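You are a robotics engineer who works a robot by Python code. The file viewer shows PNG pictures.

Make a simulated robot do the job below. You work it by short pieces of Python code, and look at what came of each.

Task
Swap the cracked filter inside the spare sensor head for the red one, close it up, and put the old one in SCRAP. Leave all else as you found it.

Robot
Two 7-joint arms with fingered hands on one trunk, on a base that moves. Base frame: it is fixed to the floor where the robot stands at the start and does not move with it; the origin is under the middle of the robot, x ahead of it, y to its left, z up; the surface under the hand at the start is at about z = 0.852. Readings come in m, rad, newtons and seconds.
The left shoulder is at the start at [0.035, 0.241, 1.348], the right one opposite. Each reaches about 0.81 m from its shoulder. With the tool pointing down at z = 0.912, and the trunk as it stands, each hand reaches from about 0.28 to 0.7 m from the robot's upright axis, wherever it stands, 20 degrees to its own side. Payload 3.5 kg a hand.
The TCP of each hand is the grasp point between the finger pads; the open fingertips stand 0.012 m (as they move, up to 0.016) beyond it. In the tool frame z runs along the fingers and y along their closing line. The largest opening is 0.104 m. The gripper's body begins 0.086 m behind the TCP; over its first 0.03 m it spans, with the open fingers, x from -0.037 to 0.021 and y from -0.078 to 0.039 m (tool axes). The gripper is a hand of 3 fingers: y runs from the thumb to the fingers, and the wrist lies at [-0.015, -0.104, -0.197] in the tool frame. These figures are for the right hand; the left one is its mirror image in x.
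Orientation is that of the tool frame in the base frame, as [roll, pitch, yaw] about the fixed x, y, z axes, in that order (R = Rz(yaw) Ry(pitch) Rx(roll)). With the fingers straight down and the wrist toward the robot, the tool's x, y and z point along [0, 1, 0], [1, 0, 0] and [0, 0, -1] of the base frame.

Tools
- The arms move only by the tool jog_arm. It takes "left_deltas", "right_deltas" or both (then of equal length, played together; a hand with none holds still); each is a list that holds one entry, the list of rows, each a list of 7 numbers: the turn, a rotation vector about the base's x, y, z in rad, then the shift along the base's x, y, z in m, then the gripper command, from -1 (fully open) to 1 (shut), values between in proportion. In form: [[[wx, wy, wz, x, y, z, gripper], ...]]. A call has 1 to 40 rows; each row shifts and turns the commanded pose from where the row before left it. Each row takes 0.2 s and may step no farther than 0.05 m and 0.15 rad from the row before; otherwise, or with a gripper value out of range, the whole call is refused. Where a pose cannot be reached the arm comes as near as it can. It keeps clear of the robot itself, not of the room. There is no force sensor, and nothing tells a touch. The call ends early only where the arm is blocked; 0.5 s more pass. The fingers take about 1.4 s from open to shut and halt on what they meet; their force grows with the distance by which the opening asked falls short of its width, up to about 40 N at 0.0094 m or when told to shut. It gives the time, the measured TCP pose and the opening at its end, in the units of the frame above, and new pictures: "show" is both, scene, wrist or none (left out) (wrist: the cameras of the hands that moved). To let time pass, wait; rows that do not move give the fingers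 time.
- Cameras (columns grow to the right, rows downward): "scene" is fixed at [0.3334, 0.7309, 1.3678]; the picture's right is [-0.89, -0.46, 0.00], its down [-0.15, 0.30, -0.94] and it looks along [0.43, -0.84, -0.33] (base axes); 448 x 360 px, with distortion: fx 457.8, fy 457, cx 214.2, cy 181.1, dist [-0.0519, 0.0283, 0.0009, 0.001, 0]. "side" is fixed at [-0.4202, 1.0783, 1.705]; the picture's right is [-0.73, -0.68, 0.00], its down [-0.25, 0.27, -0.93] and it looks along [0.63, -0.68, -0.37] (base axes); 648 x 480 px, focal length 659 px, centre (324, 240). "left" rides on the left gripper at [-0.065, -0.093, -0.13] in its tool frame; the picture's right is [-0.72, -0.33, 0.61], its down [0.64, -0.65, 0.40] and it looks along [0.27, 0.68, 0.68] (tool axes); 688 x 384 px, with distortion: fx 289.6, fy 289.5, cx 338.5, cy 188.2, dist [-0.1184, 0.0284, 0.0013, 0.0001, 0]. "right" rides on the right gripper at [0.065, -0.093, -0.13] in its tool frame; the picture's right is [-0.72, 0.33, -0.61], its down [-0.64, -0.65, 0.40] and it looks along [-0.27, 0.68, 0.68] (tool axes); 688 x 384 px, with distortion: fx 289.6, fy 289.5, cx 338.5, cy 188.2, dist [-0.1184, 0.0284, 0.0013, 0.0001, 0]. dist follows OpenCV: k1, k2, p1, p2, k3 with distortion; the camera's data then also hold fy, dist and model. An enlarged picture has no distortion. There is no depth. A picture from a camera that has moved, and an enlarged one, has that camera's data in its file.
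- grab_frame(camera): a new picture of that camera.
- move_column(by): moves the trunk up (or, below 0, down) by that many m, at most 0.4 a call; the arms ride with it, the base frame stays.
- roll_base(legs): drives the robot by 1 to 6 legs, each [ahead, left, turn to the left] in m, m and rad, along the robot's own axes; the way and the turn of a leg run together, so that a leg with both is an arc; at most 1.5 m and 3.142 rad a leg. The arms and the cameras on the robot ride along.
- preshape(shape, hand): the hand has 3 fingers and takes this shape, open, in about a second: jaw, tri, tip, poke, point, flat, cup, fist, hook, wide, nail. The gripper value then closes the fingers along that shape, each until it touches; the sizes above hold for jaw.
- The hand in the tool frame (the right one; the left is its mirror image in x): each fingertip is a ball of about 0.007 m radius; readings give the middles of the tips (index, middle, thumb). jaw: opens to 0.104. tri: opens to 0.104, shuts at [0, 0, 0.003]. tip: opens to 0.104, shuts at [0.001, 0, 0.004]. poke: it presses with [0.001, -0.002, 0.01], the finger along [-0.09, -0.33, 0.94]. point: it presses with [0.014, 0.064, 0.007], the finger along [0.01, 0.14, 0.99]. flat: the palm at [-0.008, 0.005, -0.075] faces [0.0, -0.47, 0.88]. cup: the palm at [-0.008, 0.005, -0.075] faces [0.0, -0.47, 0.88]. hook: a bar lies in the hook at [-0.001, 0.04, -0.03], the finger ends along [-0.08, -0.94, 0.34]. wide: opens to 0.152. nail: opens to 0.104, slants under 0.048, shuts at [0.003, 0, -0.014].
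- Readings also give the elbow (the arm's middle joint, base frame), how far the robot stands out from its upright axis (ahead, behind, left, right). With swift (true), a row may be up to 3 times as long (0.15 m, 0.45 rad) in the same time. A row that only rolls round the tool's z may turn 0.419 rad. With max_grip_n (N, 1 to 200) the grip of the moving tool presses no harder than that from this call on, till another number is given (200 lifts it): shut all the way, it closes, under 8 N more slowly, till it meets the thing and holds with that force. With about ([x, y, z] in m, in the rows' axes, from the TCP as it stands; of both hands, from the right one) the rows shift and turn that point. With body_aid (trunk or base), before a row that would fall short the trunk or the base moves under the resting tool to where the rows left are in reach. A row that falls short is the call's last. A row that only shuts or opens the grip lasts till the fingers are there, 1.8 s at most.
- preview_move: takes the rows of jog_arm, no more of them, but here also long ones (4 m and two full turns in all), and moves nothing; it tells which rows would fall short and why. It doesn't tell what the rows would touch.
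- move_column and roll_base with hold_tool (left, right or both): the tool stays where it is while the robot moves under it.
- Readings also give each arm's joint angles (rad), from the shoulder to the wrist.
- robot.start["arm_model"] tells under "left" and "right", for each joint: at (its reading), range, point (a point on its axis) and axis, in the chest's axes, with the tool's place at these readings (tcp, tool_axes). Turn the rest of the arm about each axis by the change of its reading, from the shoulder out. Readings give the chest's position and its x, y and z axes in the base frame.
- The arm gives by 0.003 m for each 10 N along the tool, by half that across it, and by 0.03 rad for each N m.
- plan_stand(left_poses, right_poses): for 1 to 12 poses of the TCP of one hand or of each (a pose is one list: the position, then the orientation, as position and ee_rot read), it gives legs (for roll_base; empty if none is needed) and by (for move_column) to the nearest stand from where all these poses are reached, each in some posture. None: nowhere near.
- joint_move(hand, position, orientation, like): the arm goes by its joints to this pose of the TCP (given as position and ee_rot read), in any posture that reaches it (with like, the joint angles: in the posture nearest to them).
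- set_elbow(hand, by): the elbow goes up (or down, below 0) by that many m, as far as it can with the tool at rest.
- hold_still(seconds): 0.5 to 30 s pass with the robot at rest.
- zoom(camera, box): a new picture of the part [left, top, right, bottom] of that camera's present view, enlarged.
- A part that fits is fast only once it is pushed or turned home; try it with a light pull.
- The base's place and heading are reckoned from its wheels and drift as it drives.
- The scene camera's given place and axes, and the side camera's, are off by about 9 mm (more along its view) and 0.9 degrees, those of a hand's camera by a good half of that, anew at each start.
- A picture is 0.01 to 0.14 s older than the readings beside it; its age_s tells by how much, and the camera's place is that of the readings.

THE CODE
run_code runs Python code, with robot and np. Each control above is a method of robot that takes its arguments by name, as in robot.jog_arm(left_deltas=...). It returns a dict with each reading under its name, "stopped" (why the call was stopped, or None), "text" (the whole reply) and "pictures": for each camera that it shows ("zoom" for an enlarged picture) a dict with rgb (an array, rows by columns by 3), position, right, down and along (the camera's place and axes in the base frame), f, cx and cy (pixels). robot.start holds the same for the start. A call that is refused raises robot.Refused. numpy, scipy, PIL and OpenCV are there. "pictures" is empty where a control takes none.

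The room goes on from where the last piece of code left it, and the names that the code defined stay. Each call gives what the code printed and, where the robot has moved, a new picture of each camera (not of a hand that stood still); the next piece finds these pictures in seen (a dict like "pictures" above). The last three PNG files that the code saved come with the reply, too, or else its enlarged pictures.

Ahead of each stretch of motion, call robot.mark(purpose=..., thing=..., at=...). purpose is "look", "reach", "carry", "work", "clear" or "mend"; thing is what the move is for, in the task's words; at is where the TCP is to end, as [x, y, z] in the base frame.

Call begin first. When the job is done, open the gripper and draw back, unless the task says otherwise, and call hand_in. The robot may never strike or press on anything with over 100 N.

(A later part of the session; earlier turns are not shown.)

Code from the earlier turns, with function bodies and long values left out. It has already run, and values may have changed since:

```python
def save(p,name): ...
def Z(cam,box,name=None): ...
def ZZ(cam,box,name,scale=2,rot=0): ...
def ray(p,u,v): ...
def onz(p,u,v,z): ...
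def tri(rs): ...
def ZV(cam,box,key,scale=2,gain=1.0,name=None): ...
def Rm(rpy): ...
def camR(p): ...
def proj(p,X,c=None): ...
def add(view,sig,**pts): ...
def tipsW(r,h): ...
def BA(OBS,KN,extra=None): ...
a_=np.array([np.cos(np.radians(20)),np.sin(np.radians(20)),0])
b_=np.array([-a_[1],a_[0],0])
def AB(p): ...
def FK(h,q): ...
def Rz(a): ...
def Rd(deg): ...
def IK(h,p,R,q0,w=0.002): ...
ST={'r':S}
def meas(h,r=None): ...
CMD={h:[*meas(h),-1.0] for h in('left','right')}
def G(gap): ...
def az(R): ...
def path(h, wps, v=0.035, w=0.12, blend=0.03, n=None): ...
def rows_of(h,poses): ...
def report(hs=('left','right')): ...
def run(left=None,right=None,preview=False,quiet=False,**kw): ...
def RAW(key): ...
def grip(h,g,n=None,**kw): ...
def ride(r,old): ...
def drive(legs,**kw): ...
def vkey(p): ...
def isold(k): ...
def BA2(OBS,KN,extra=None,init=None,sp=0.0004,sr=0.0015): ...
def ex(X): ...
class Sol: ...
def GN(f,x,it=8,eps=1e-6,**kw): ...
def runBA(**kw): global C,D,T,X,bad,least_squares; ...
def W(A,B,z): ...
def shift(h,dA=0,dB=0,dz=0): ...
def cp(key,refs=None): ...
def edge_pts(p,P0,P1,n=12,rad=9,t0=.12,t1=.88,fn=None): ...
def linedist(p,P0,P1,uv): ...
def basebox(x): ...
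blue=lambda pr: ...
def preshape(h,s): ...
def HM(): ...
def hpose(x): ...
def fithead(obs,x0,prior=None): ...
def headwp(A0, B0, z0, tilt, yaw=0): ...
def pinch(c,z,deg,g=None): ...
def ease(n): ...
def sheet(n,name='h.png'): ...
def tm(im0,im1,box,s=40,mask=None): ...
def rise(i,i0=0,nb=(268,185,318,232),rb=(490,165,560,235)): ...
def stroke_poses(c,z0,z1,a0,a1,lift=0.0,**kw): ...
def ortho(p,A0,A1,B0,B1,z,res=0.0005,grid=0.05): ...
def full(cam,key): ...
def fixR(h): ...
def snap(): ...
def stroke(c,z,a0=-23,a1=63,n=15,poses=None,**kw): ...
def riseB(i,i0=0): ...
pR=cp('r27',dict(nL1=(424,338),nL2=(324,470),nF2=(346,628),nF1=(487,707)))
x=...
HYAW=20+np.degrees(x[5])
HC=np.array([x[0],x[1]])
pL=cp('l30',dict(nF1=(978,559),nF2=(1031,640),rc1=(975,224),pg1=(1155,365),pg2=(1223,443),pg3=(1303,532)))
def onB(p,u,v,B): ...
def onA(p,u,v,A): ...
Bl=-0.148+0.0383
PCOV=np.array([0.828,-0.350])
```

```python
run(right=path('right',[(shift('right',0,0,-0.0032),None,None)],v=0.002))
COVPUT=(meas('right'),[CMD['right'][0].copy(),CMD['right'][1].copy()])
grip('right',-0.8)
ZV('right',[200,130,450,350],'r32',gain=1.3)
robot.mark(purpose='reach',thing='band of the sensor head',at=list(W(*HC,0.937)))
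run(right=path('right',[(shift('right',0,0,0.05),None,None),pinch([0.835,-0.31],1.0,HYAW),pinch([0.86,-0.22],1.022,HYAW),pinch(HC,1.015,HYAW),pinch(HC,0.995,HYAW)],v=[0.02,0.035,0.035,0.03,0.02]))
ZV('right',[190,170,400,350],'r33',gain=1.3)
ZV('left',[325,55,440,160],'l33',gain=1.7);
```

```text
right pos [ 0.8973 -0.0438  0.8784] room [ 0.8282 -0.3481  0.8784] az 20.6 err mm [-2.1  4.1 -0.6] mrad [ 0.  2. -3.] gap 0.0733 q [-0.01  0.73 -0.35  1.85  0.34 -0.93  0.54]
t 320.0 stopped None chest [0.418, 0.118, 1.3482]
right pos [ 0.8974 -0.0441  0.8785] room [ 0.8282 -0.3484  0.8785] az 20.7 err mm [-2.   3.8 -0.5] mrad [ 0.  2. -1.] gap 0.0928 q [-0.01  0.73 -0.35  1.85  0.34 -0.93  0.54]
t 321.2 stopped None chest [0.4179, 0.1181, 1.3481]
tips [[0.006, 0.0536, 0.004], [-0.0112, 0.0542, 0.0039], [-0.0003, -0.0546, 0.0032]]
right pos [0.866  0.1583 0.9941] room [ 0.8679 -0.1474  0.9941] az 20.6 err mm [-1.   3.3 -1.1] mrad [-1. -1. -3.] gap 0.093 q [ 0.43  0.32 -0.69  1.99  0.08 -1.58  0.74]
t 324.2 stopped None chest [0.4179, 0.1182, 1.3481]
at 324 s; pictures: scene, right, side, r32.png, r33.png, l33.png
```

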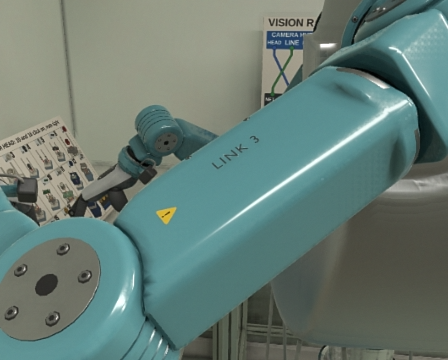

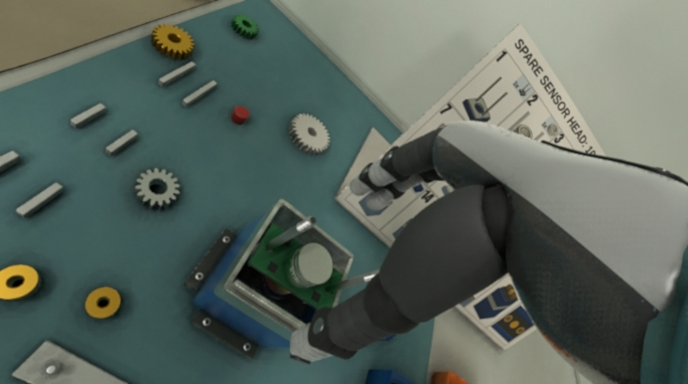

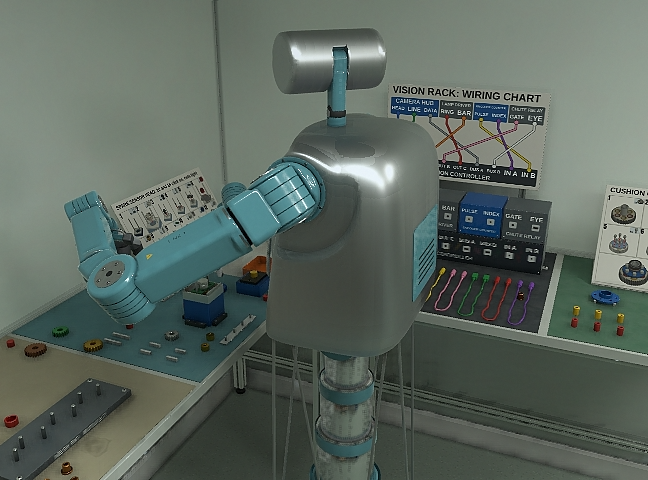

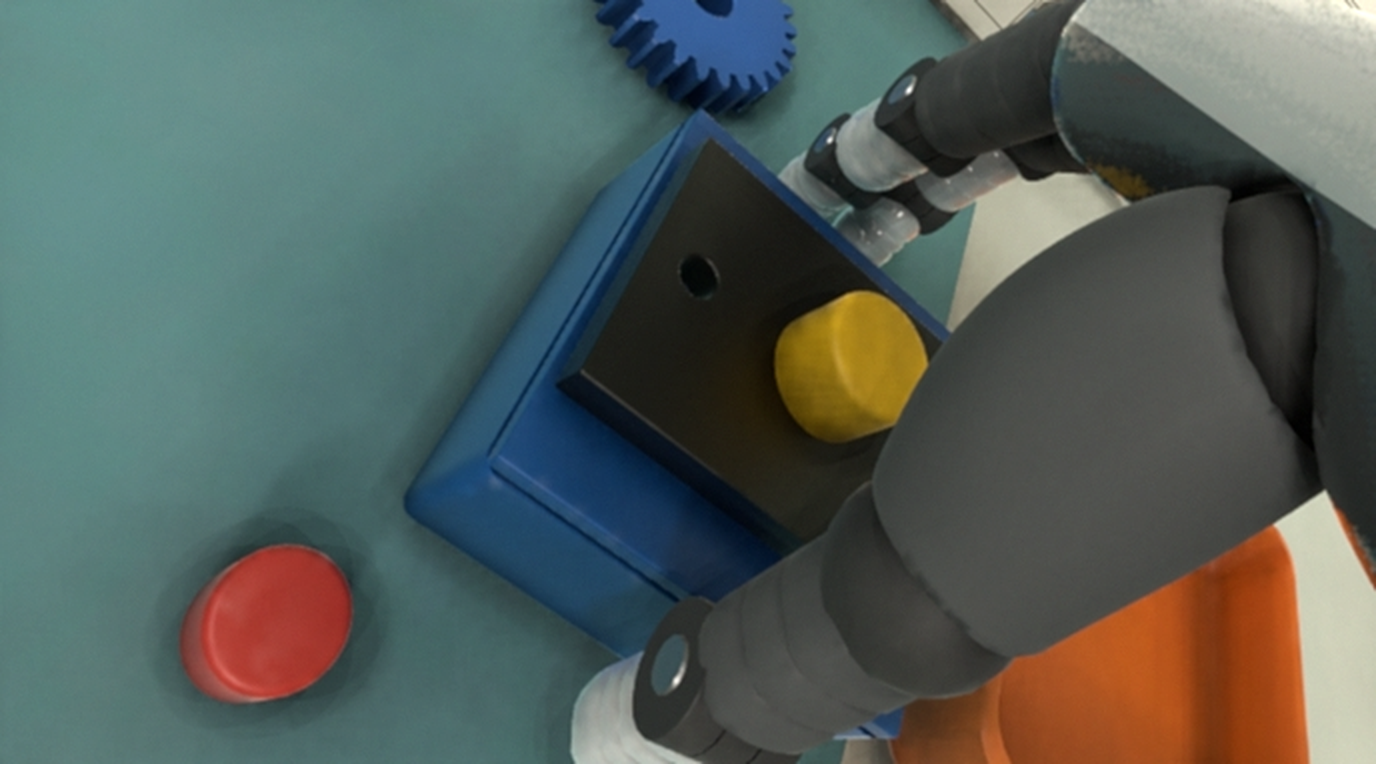

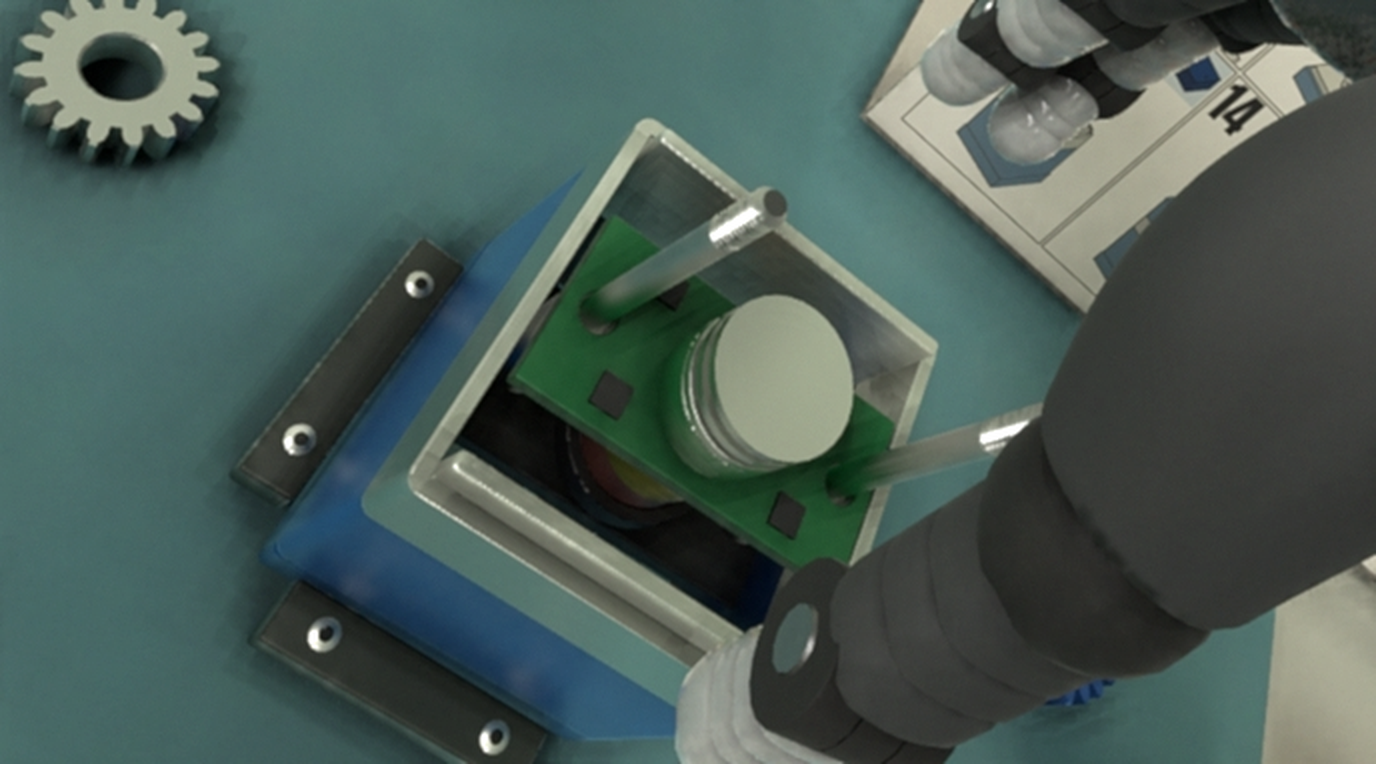

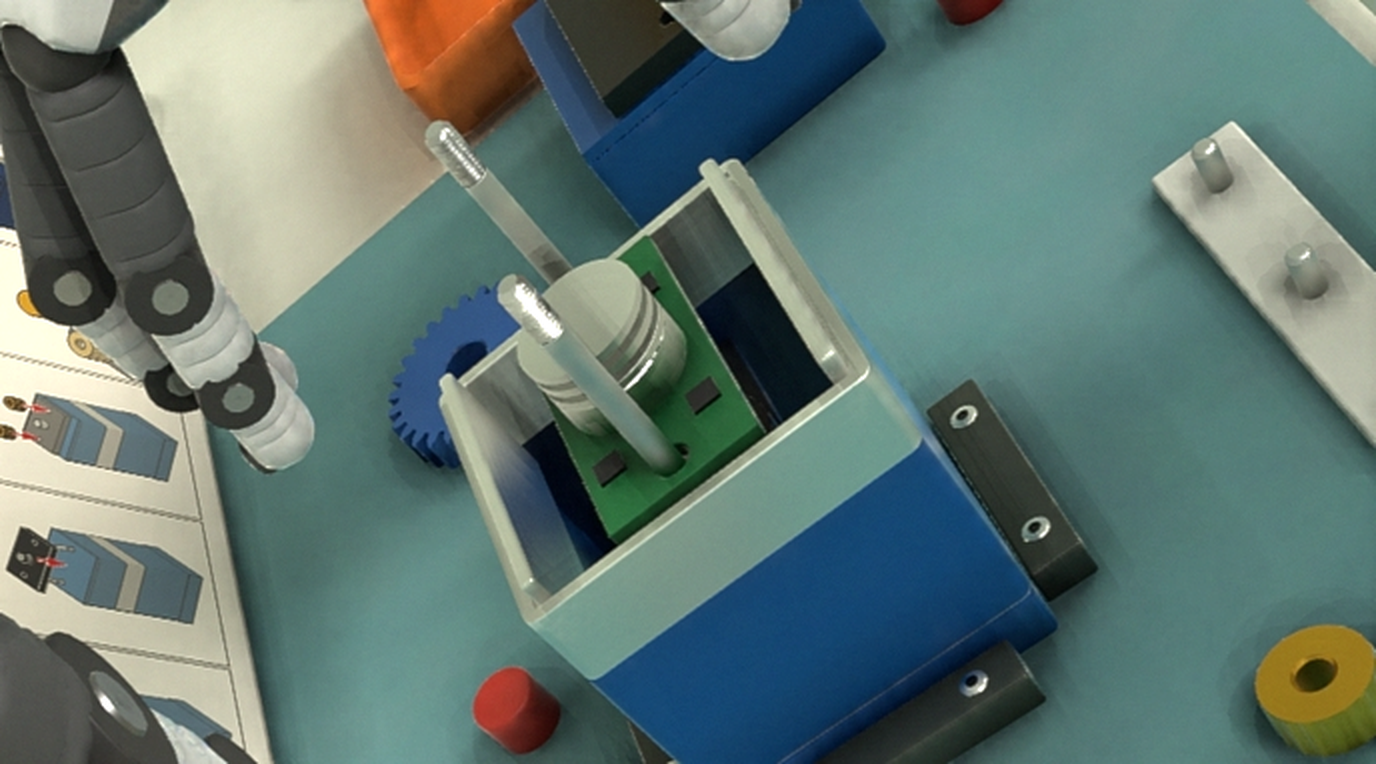

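```python
pR=cp('r33',dict(nL1=(419,283),nL2=(299,439),nF2=(324,634),nF1=(495,737),sg=(122,66))); pL=cp('l33',dict(nL2=(973,682),nF2=(1035,527),nF1=(963,415),pg1=(1204,149),pg2=(1299,255),rc2=(507,697)))
def T2(a,b): 
    q,e=tri([ray(pR,*a),ray(pL,*b)]); return AB(q),round(e[0]*1000,2)
print('rodA',T2((774,203),(511,287)))
print('sink top',T2((784,379),(579,315)))
print('chip FL',T2((612,394),(701,393)))
print('pcb BL',T2((615,216),(614,541)))
print('band FL',T2((411,484),(869,373)),'band BL',T2((648,119),(528,618)),'band BR', AB(onz(pR,938,347,0.9445)), 'band FR',AB(onz(pL,735,160,0.9445)))
print('rodB',AB(onz(pL,437,132,0.9985)))
for z in (0.941,0.943): print(z,[AB(onz(pR,*uv,z)) for uv in [(615,216),(512,376),(894,421)]],[AB(onz(pL,*uv,z)) for uv in [(614,541),(763,431),(648,236)]])
print('lip top',AB(onB(pL,826,354,-0.148+0.032)),AB(onB(pL,530,588,-0.148+0.032)))
print('red ring front',[AB(onA(pR,*uv,0.867-0.014)) for uv in [(600,470),(615,465)]])
print('sink rim',[AB(onz(pR,*uv,0.962)) for uv in [(778,295),(790,463),(715,365),(853,393)]])
ZV('right',[255,255,320,310],'r34',gain=2.6);
```

```text
r33 refit [ 0.0007  0.0012 -0.0001  0.0004 -0.0002  0.0004] 0.8
l33 refit [ 0.0001  0.0007  0.0003  0.0001  0.0001 -0.0004] 1.7
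rodA (array([ 0.8669, -0.1206,  0.9979]), np.float64(0.3))
sink top (array([ 0.8661, -0.1482,  0.9646]), np.float64(0.06))
chip FL (array([ 0.8554, -0.1297,  0.9467]), np.float64(0.12))
pcb BL (array([ 0.8832, -0.1143,  0.9435]), np.float64(0.35))
band FL (array([ 0.8284, -0.1114,  0.9423]), np.float64(0.01)) band BL (array([ 0.9038, -0.1093,  0.9446]), np.float64(0.12)) band BR [ 0.9057 -0.1859  0.9445] band FR [ 0.8293 -0.1845  0.9445]
rodB [ 0.8679 -0.1739  0.9985]
0.941 [array([ 0.8851, -0.115 ,  0.941 ]), array([ 0.8505, -0.1154,  0.941 ]), array([ 0.8875, -0.1843,  0.941 ])] [array([ 0.8835, -0.1169,  0.941 ]), array([ 0.8495, -0.1171,  0.941 ]), array([ 0.8518, -0.1877,  0.941 ])]
0.943 [array([ 0.8839, -0.1146,  0.943 ]), array([ 0.8496, -0.1149,  0.943 ]), array([ 0.8863, -0.1832,  0.943 ])] [array([ 0.883 , -0.1146,  0.943 ]), array([ 0.8492, -0.1149,  0.943 ]), array([ 0.8515, -0.1849,  0.943 ])]
lip top [ 0.8326 -0.116   0.9479] [ 0.9014 -0.116   0.9447]
red ring front [array([ 0.853 , -0.1414,  0.9242]), array([ 0.853 , -0.1416,  0.9298])]
sink rim [array([ 0.8797, -0.1418,  0.962 ]), array([ 0.8564, -0.1566,  0.962 ]), array([ 0.8621, -0.1375,  0.962 ]), array([ 0.8737, -0.1624,  0.962 ])]
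at 324 s; pictures: r34.png
```

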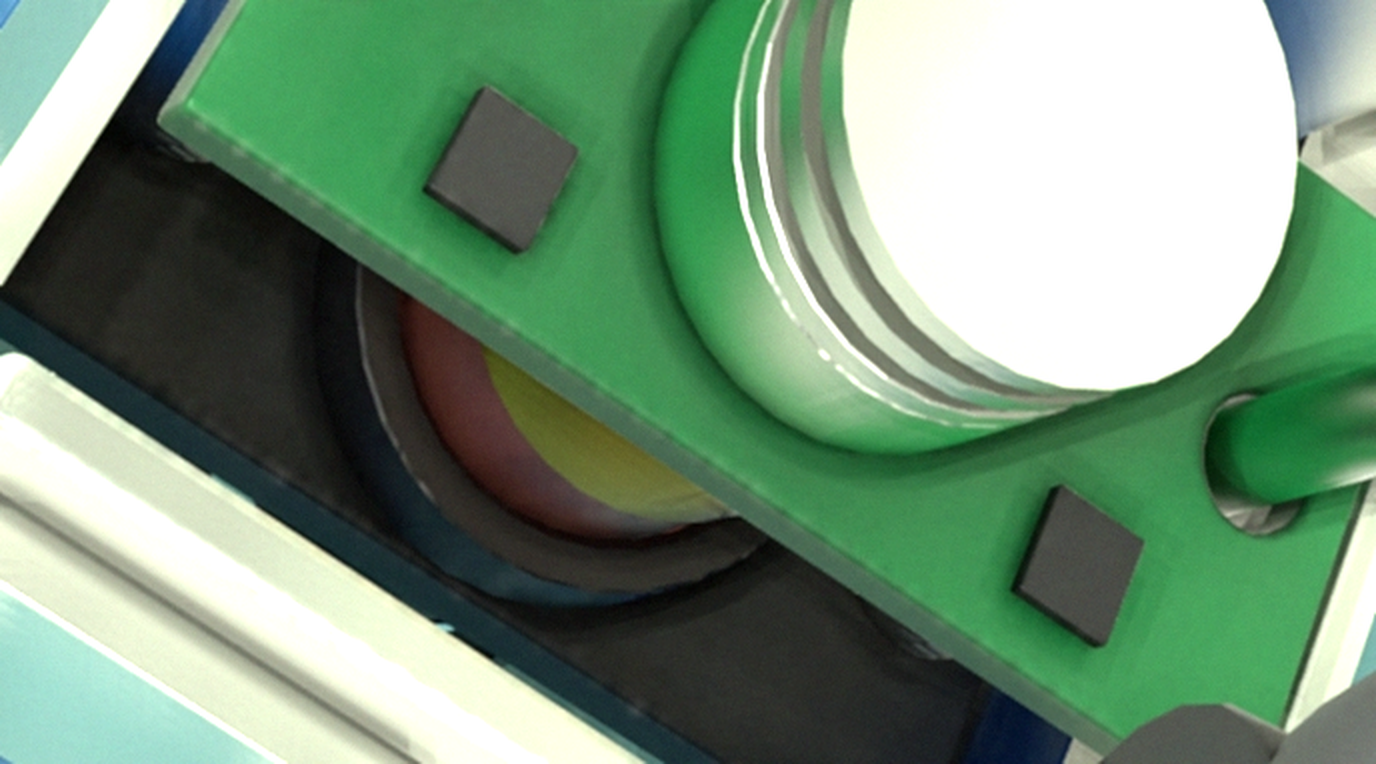

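```python
BIAS=np.array([-0.0014,0.0032,-0.0008])
HC=np.array([0.8669,-0.1477])
run(right=path('right',[pinch(HC,0.9365,HYAW,-0.8)],v=0.018))
grip('right',1,8)
BANDGRAB=(meas('right'),[CMD['right'][0].copy(),CMD['right'][1].copy()],ST['r']['right_fingertips'])
ZV('right',[200,130,450,350],'r35',gain=1.3)
PBAND=np.array([0.828,-0.255])
robot.mark(purpose='carry',thing='band of the sensor head',at=list(W(*PBAND,0.872)))
run(right=path('right',[(shift('right',0,0,0.012),None,None)],v=0.004))
ZV('right',[200,130,450,350],'r36',gain=1.3)
ZV('left',[310,30,460,175],'l36',gain=1.6);
```

```text
right pos [0.8663 0.1578 0.9361] room [ 0.868  -0.148   0.9361] az 20.6 err mm [-0.2  3.3 -1.2] mrad [-1. -1. -3.] gap 0.093 q [ 0.37  0.34 -0.73  1.86  0.02 -1.4   0.78]
t 325.6 stopped None chest [0.418, 0.1182, 1.3473]
right pos [0.8654 0.1578 0.936 ] room [ 0.8672 -0.1477  0.936 ] az 20.6 err mm [-1.1  3.3 -1.3] mrad [-1. -1. -3.] gap 0.076 q [ 0.37  0.34 -0.73  1.87  0.03 -1.4   0.78]
t 327.1 stopped None chest [0.418, 0.1182, 1.3473]
tips [[0.0059, 0.0438, 0.0038], [-0.0114, 0.0451, 0.0042], [0.0, -0.0444, 0.0025]]
right pos [0.8642 0.1585 0.9477] room [ 0.8663 -0.1466  0.9477] az 20.6 err mm [-2.3  4.  -1.6] mrad [-0. -2. -2.] gap 0.0757 q [ 0.38  0.34 -0.72  1.89  0.04 -1.44  0.77]
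t 328.6 stopped None chest [0.4181, 0.1182, 1.3473]
at 329 s; pictures: scene, right, side, r35.png, r36.png, l36.png
```

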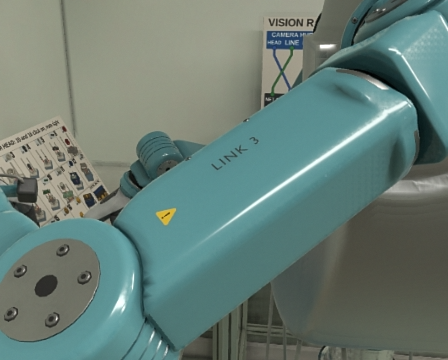

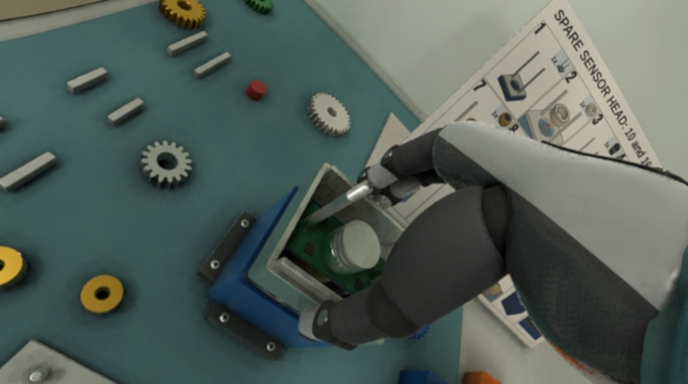

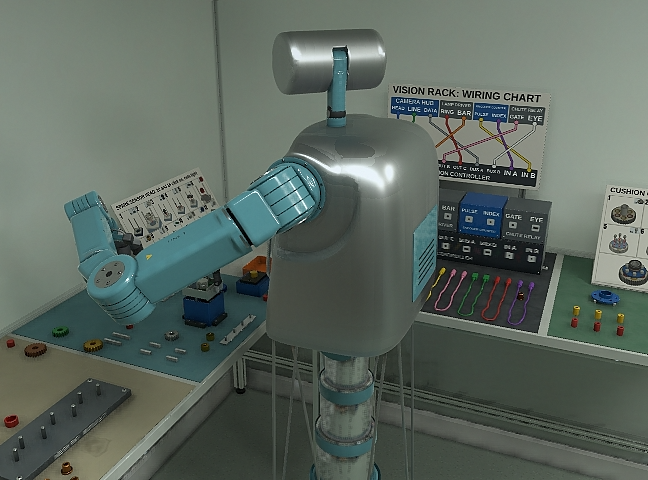

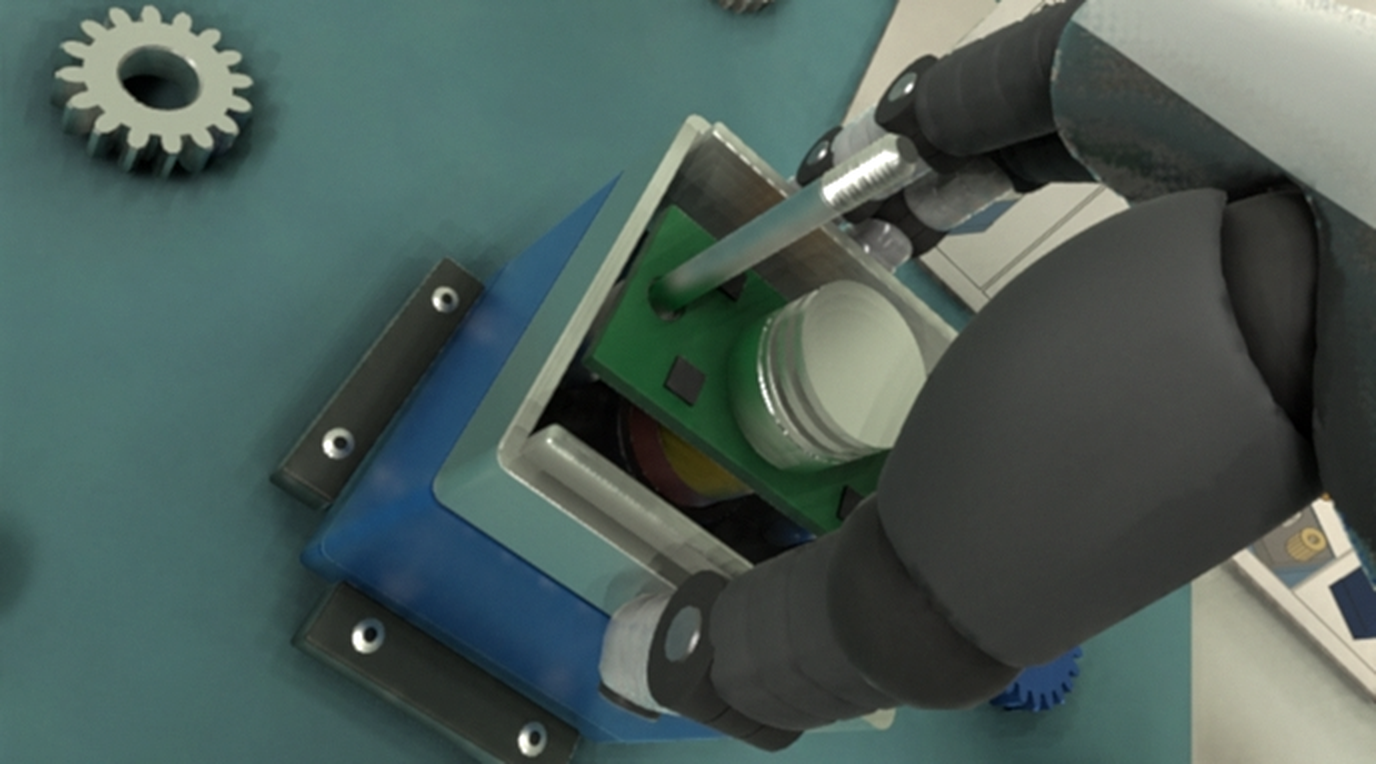

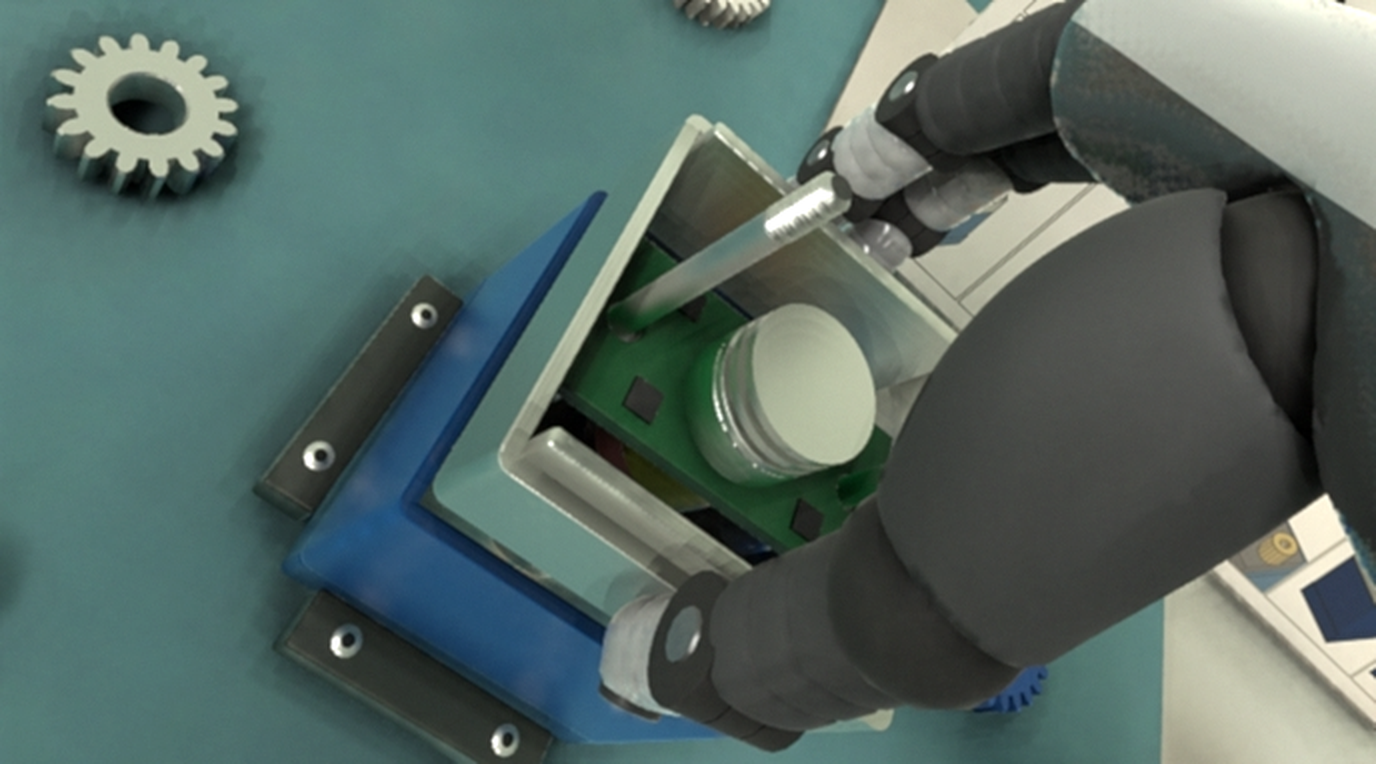

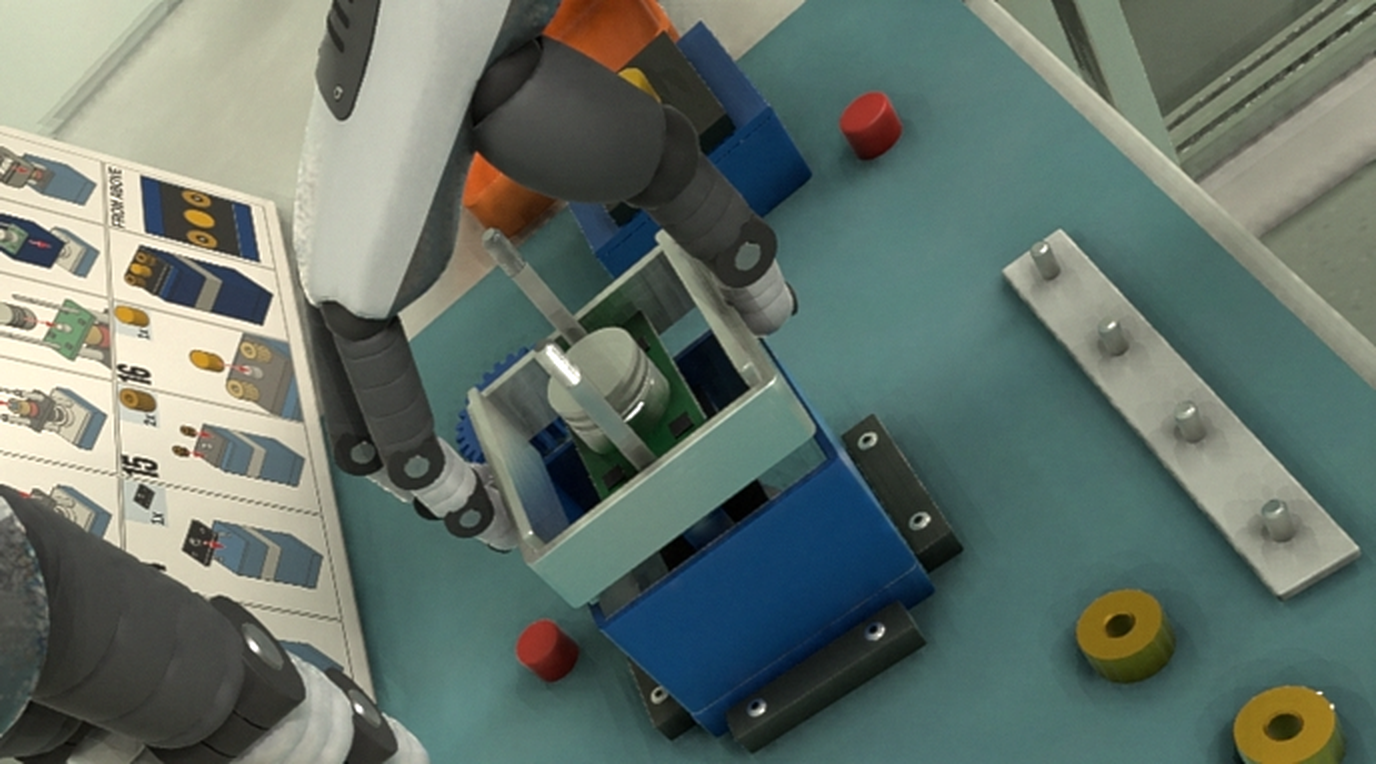

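```python
run(right=path('right',[(shift('right',0,0,0.018),None,None),(shift('right',0,0,0.082),None,None)],v=[0.007,0.02]))
ZV('right',[180,140,430,360],'r37',gain=1.3)
ZV('left',[290,10,440,150],'l37',gain=1.7);
ZV('side',[170,255,245,320],'s37',gain=1.6);
```

```text
right pos [0.8643 0.1568 1.0291] room [ 0.8658 -0.1483  1.0291] az 20.6 err mm [-2.2  2.3 -2.2] mrad [-0. -2. -2.] gap 0.0743 q [ 0.5   0.32 -0.68  2.05  0.13 -1.7   0.74]
t 330.6 stopped None chest [0.4182, 0.1182, 1.3474]
at 331 s; pictures: scene, right, side, r37.png, l37.png, s37.png
```

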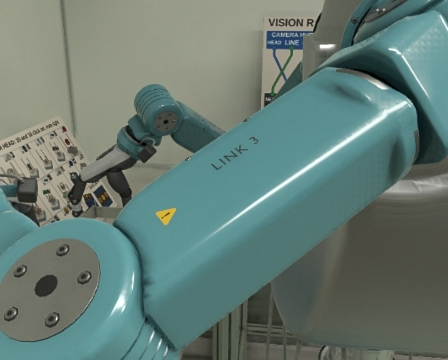

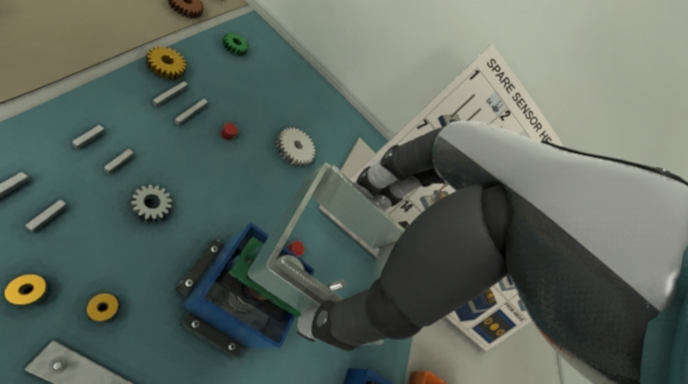

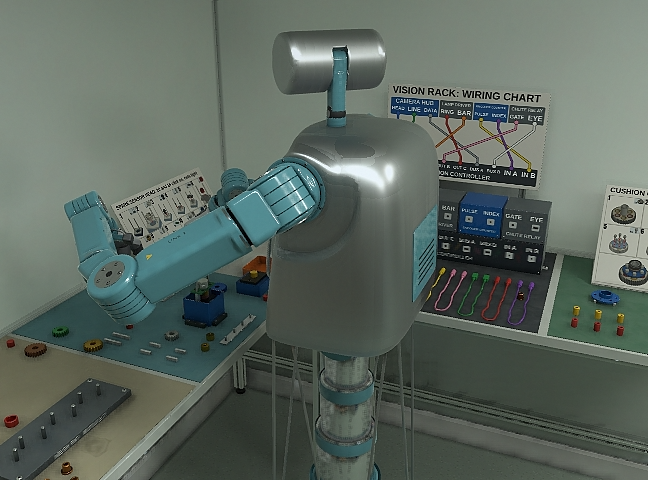

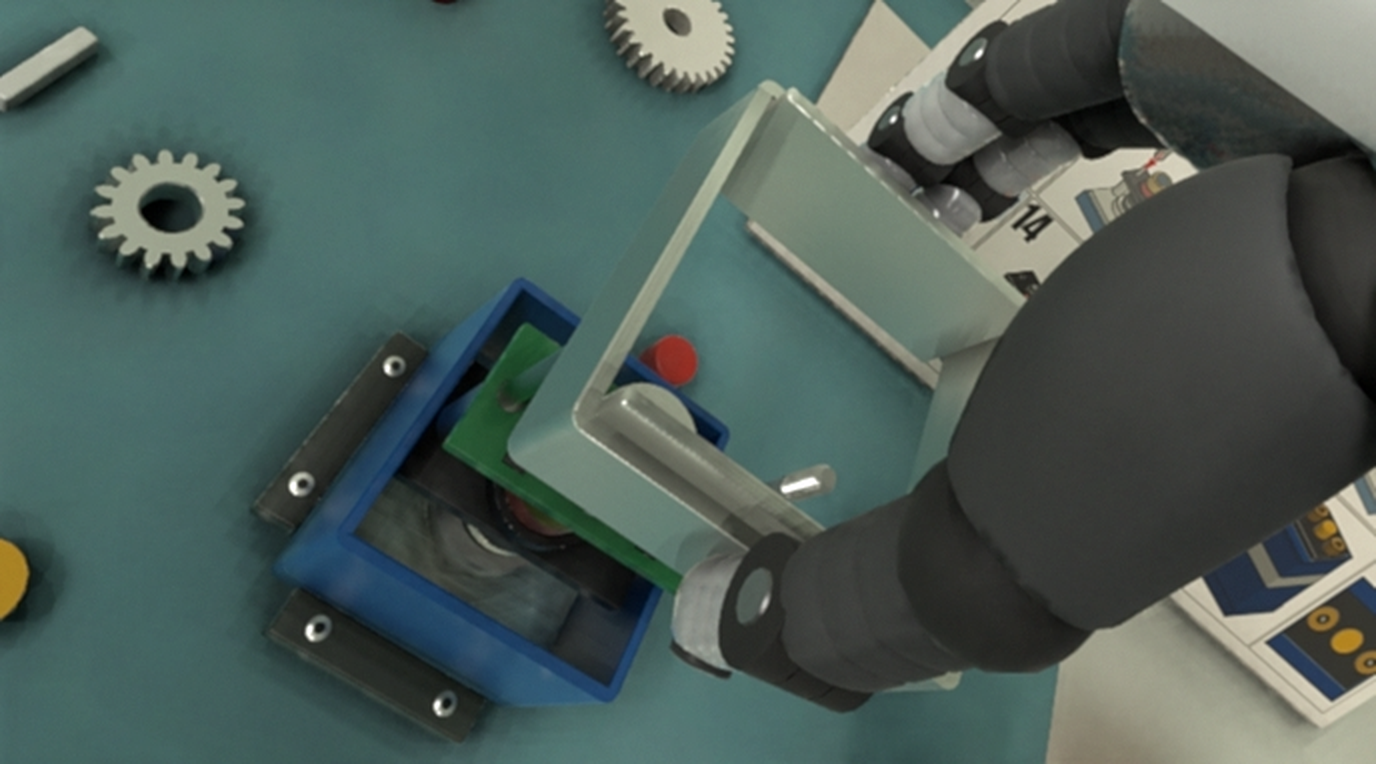

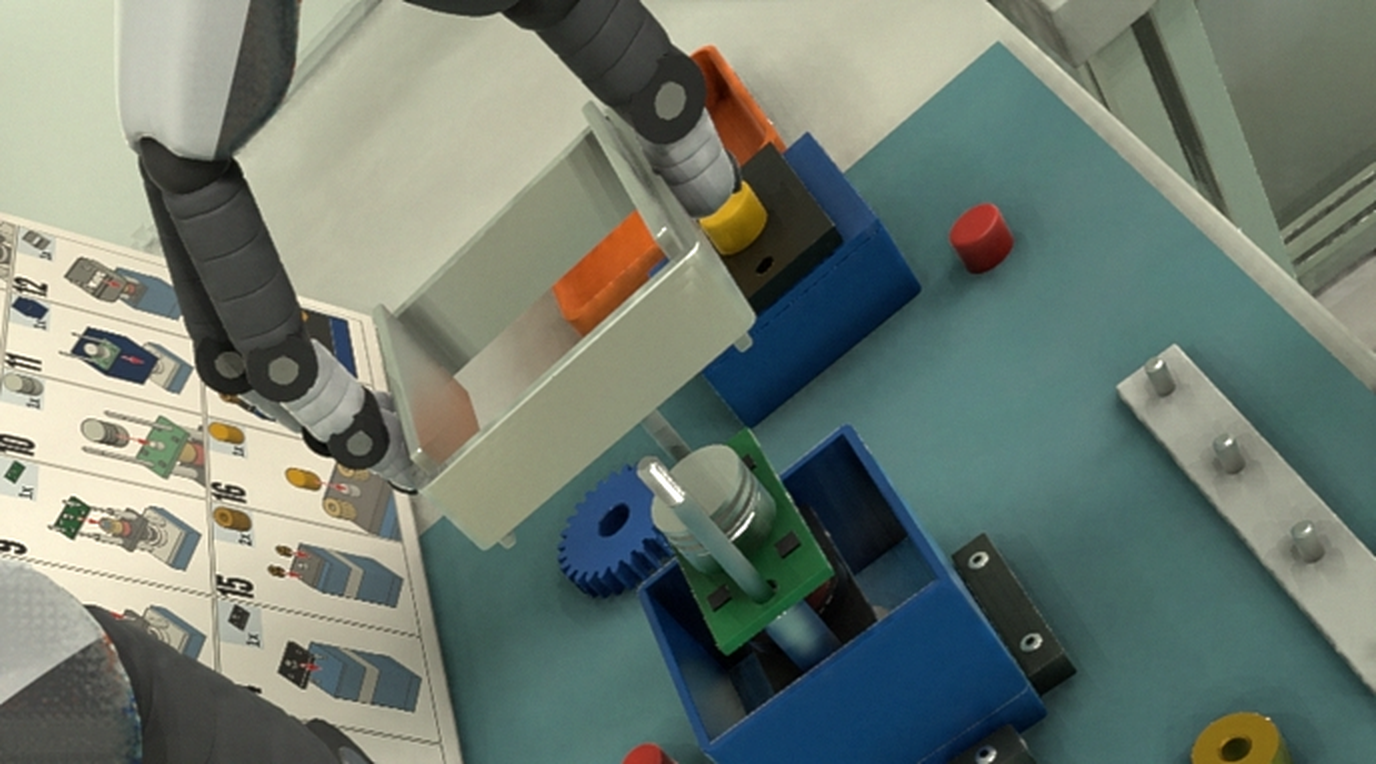

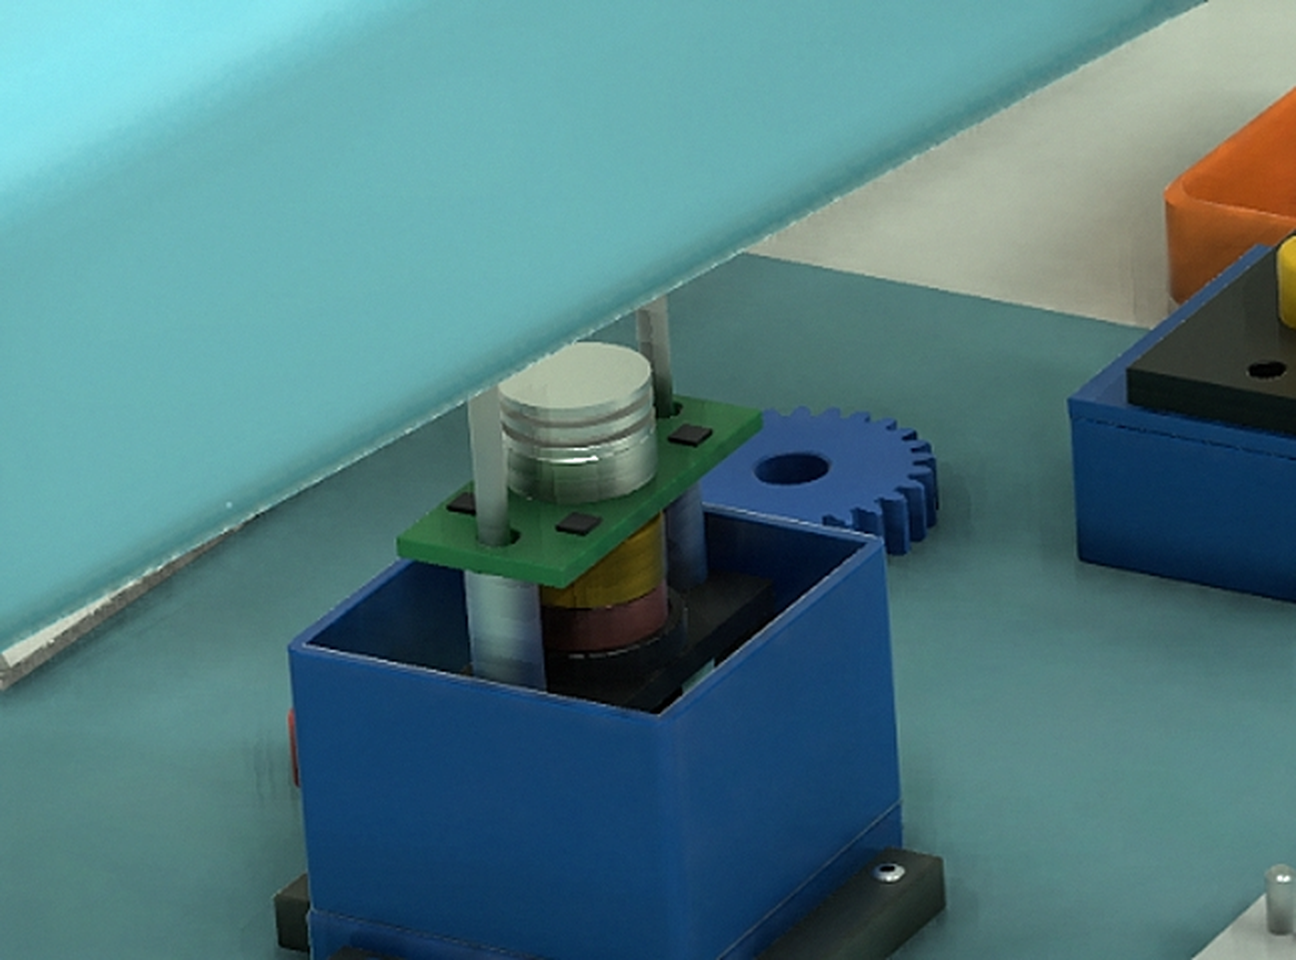

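```python
pL=cp('l37',dict(nF1=(978,559),nF2=(1031,640),rc1=(975,224),pg1=(1155,365),pg2=(1223,443),pg3=(1303,532)))
tb=AB(onB(pL,744,349,-0.1483+0.032)); print(tb,AB(onB(pL,509,547,-0.1483+0.032)),AB(onB(pL,620,440,-0.1483+0.0383)))
pS=cp('s37',dict(nF1=(888,870)))
c0=W(0.8669,-0.1477,0); d=c0-pS['position']; d[2]=0; d/=np.linalg.norm(d)
def onV(p,u,v,r):
    o,dd=ray(p,u,v); return AB(o+dd*((c0-d*r-o)@d)/(dd@d))
print('sink top',onV(pS,576,375,0),'filter top',onV(pS,588,609,.014),'seat top',onV(pS,588,651,.014),'edges',onV(pS,667,610,0),onV(pS,688,618,0),onV(pS,665,540,0),'sink',onV(pS,500,380,0),onV(pS,653,370,0))
BANDUP=meas('right'); hb=BANDUP[0][2]-tb[2]; print(hb)
run(right=path('right',[pinch([0.845,-0.235],1.026,HYAW),pinch([0.829,-0.254],0.98,HYAW),pinch(PBAND,0.93,HYAW),pinch(PBAND,0.853+hb+0.006,HYAW)],v=[0.025,0.025,0.025,0.018]))
ZV('right',[150,130,450,370],'r38',gain=1.3)
```

```text
l37 refit [-0.0001  0.001  -0.0004  0.0002 -0.     -0.0002] 1.6
[ 0.8339 -0.1163  1.0081] [ 0.9021 -0.1163  1.0071] [ 0.8653 -0.11    1.0144]
s37 refit [ 0.     -0.0001  0.     -0.     -0.     -0.    ] 0.1
sink top [ 0.8663 -0.1481  0.964 ] filter top [ 0.8591 -0.136   0.925 ] seat top [ 0.8596 -0.1357  0.9167] edges [ 0.8557 -0.1554  0.9164] [ 0.8528 -0.1574  0.9145] [ 0.8553 -0.1557  0.9303] sink [ 0.8771 -0.1407  0.9643] [ 0.8552 -0.1557  0.9637]
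0.020999793570098957
right pos [0.8644 0.0438 0.8792] room [ 0.8273 -0.2545  0.8792] az 20.6 err mm [-2.3  3.4 -1.6] mrad [-1.  0. -2.] gap 0.0742 q [ 0.09  0.57 -0.54  1.9   0.1  -1.1   0.7 ]
t 333.6 stopped None chest [0.418, 0.1182, 1.348]
at 334 s; pictures: scene, right, side, r38.png
```

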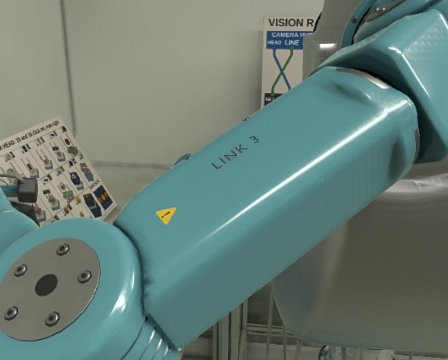

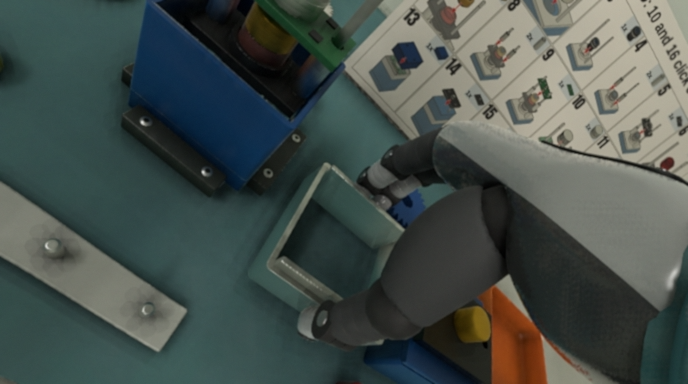

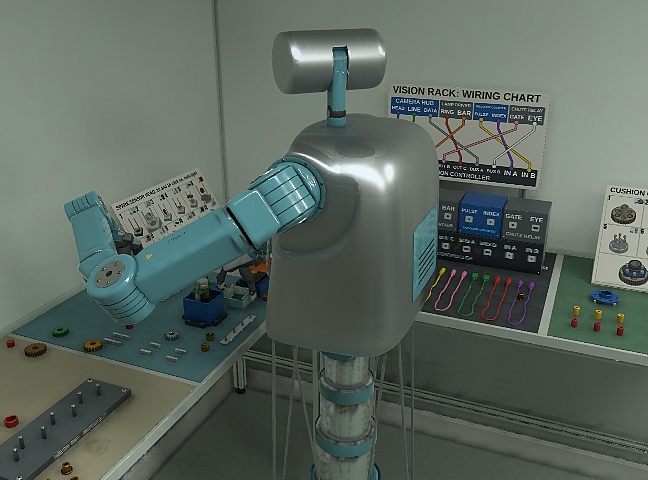

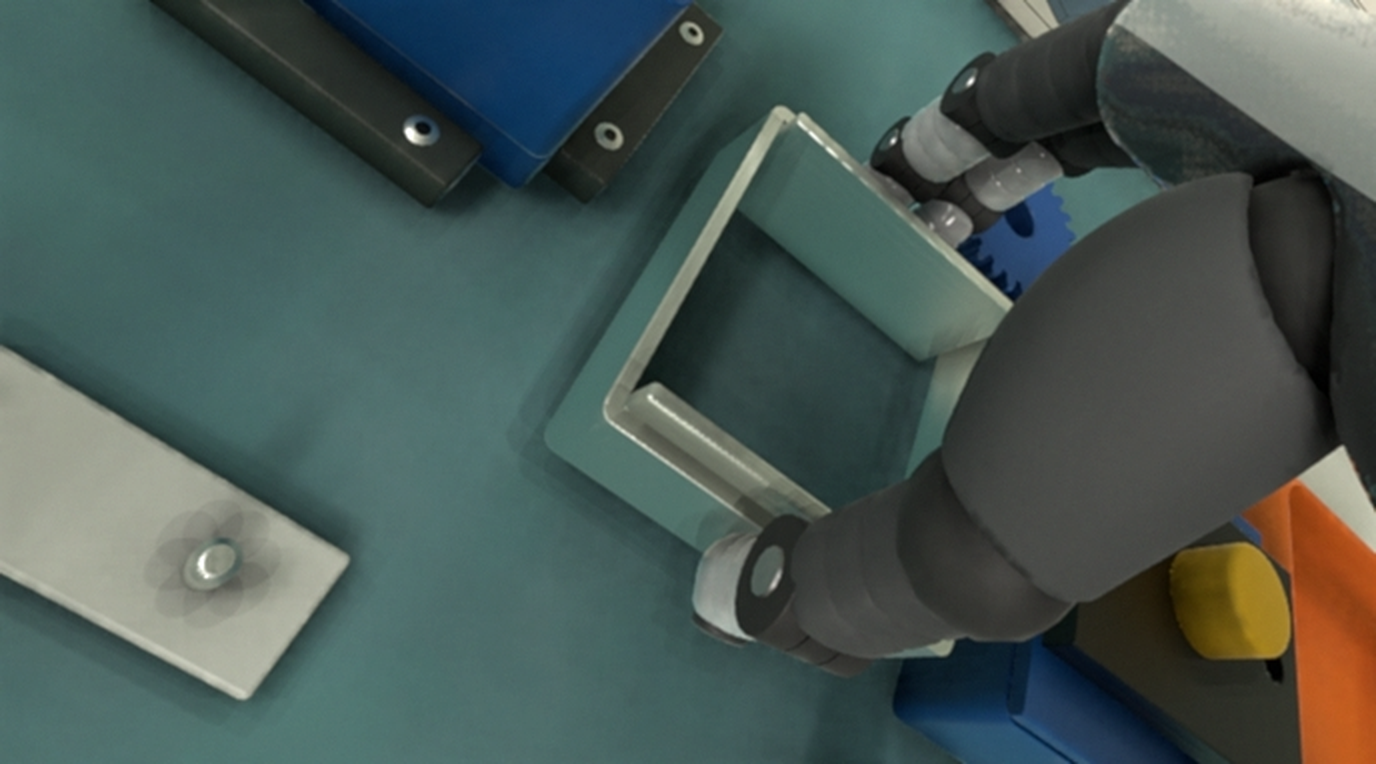

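```python
run(right=path('right',[(shift('right',0,0,-0.0052),None,None)],v=0.003))
BANDPUT=(meas('right'),[CMD['right'][0].copy(),CMD['right'][1].copy()])
grip('right',-0.8)
ZV('right',[200,130,450,350],'r39',gain=1.3)
ZV('right',[110,0,380,200],'r40',gain=2.0)
ZV('right',[190,0,350,110],'r41',gain=2.4);
```

```text
right pos [0.8653 0.0428 0.8744] room [ 0.8278 -0.2557  0.8744] az 20.6 err mm [-1.4  2.4 -1.2] mrad [-0. -2. -2.] gap 0.0742 q [ 0.09  0.56 -0.54  1.89  0.1  -1.09  0.7 ]
t 334.4 stopped None chest [0.418, 0.1181, 1.3481]
right pos [0.8653 0.0428 0.8744] room [ 0.8278 -0.2557  0.8744] az 20.6 err mm [-1.4  2.4 -1.2] mrad [-0. -2. -2.] gap 0.0933 q [ 0.09  0.56 -0.54  1.89  0.1  -1.09  0.7 ]
t 335.7 stopped None chest [0.4179, 0.1181, 1.3481]
tips [[0.0062, 0.0545, 0.0045], [-0.0117, 0.0536, 0.0038], [0.0003, -0.0556, 0.0031]]
at 336 s; pictures: scene, right, side, r39.png, r40.png, r41.png
```

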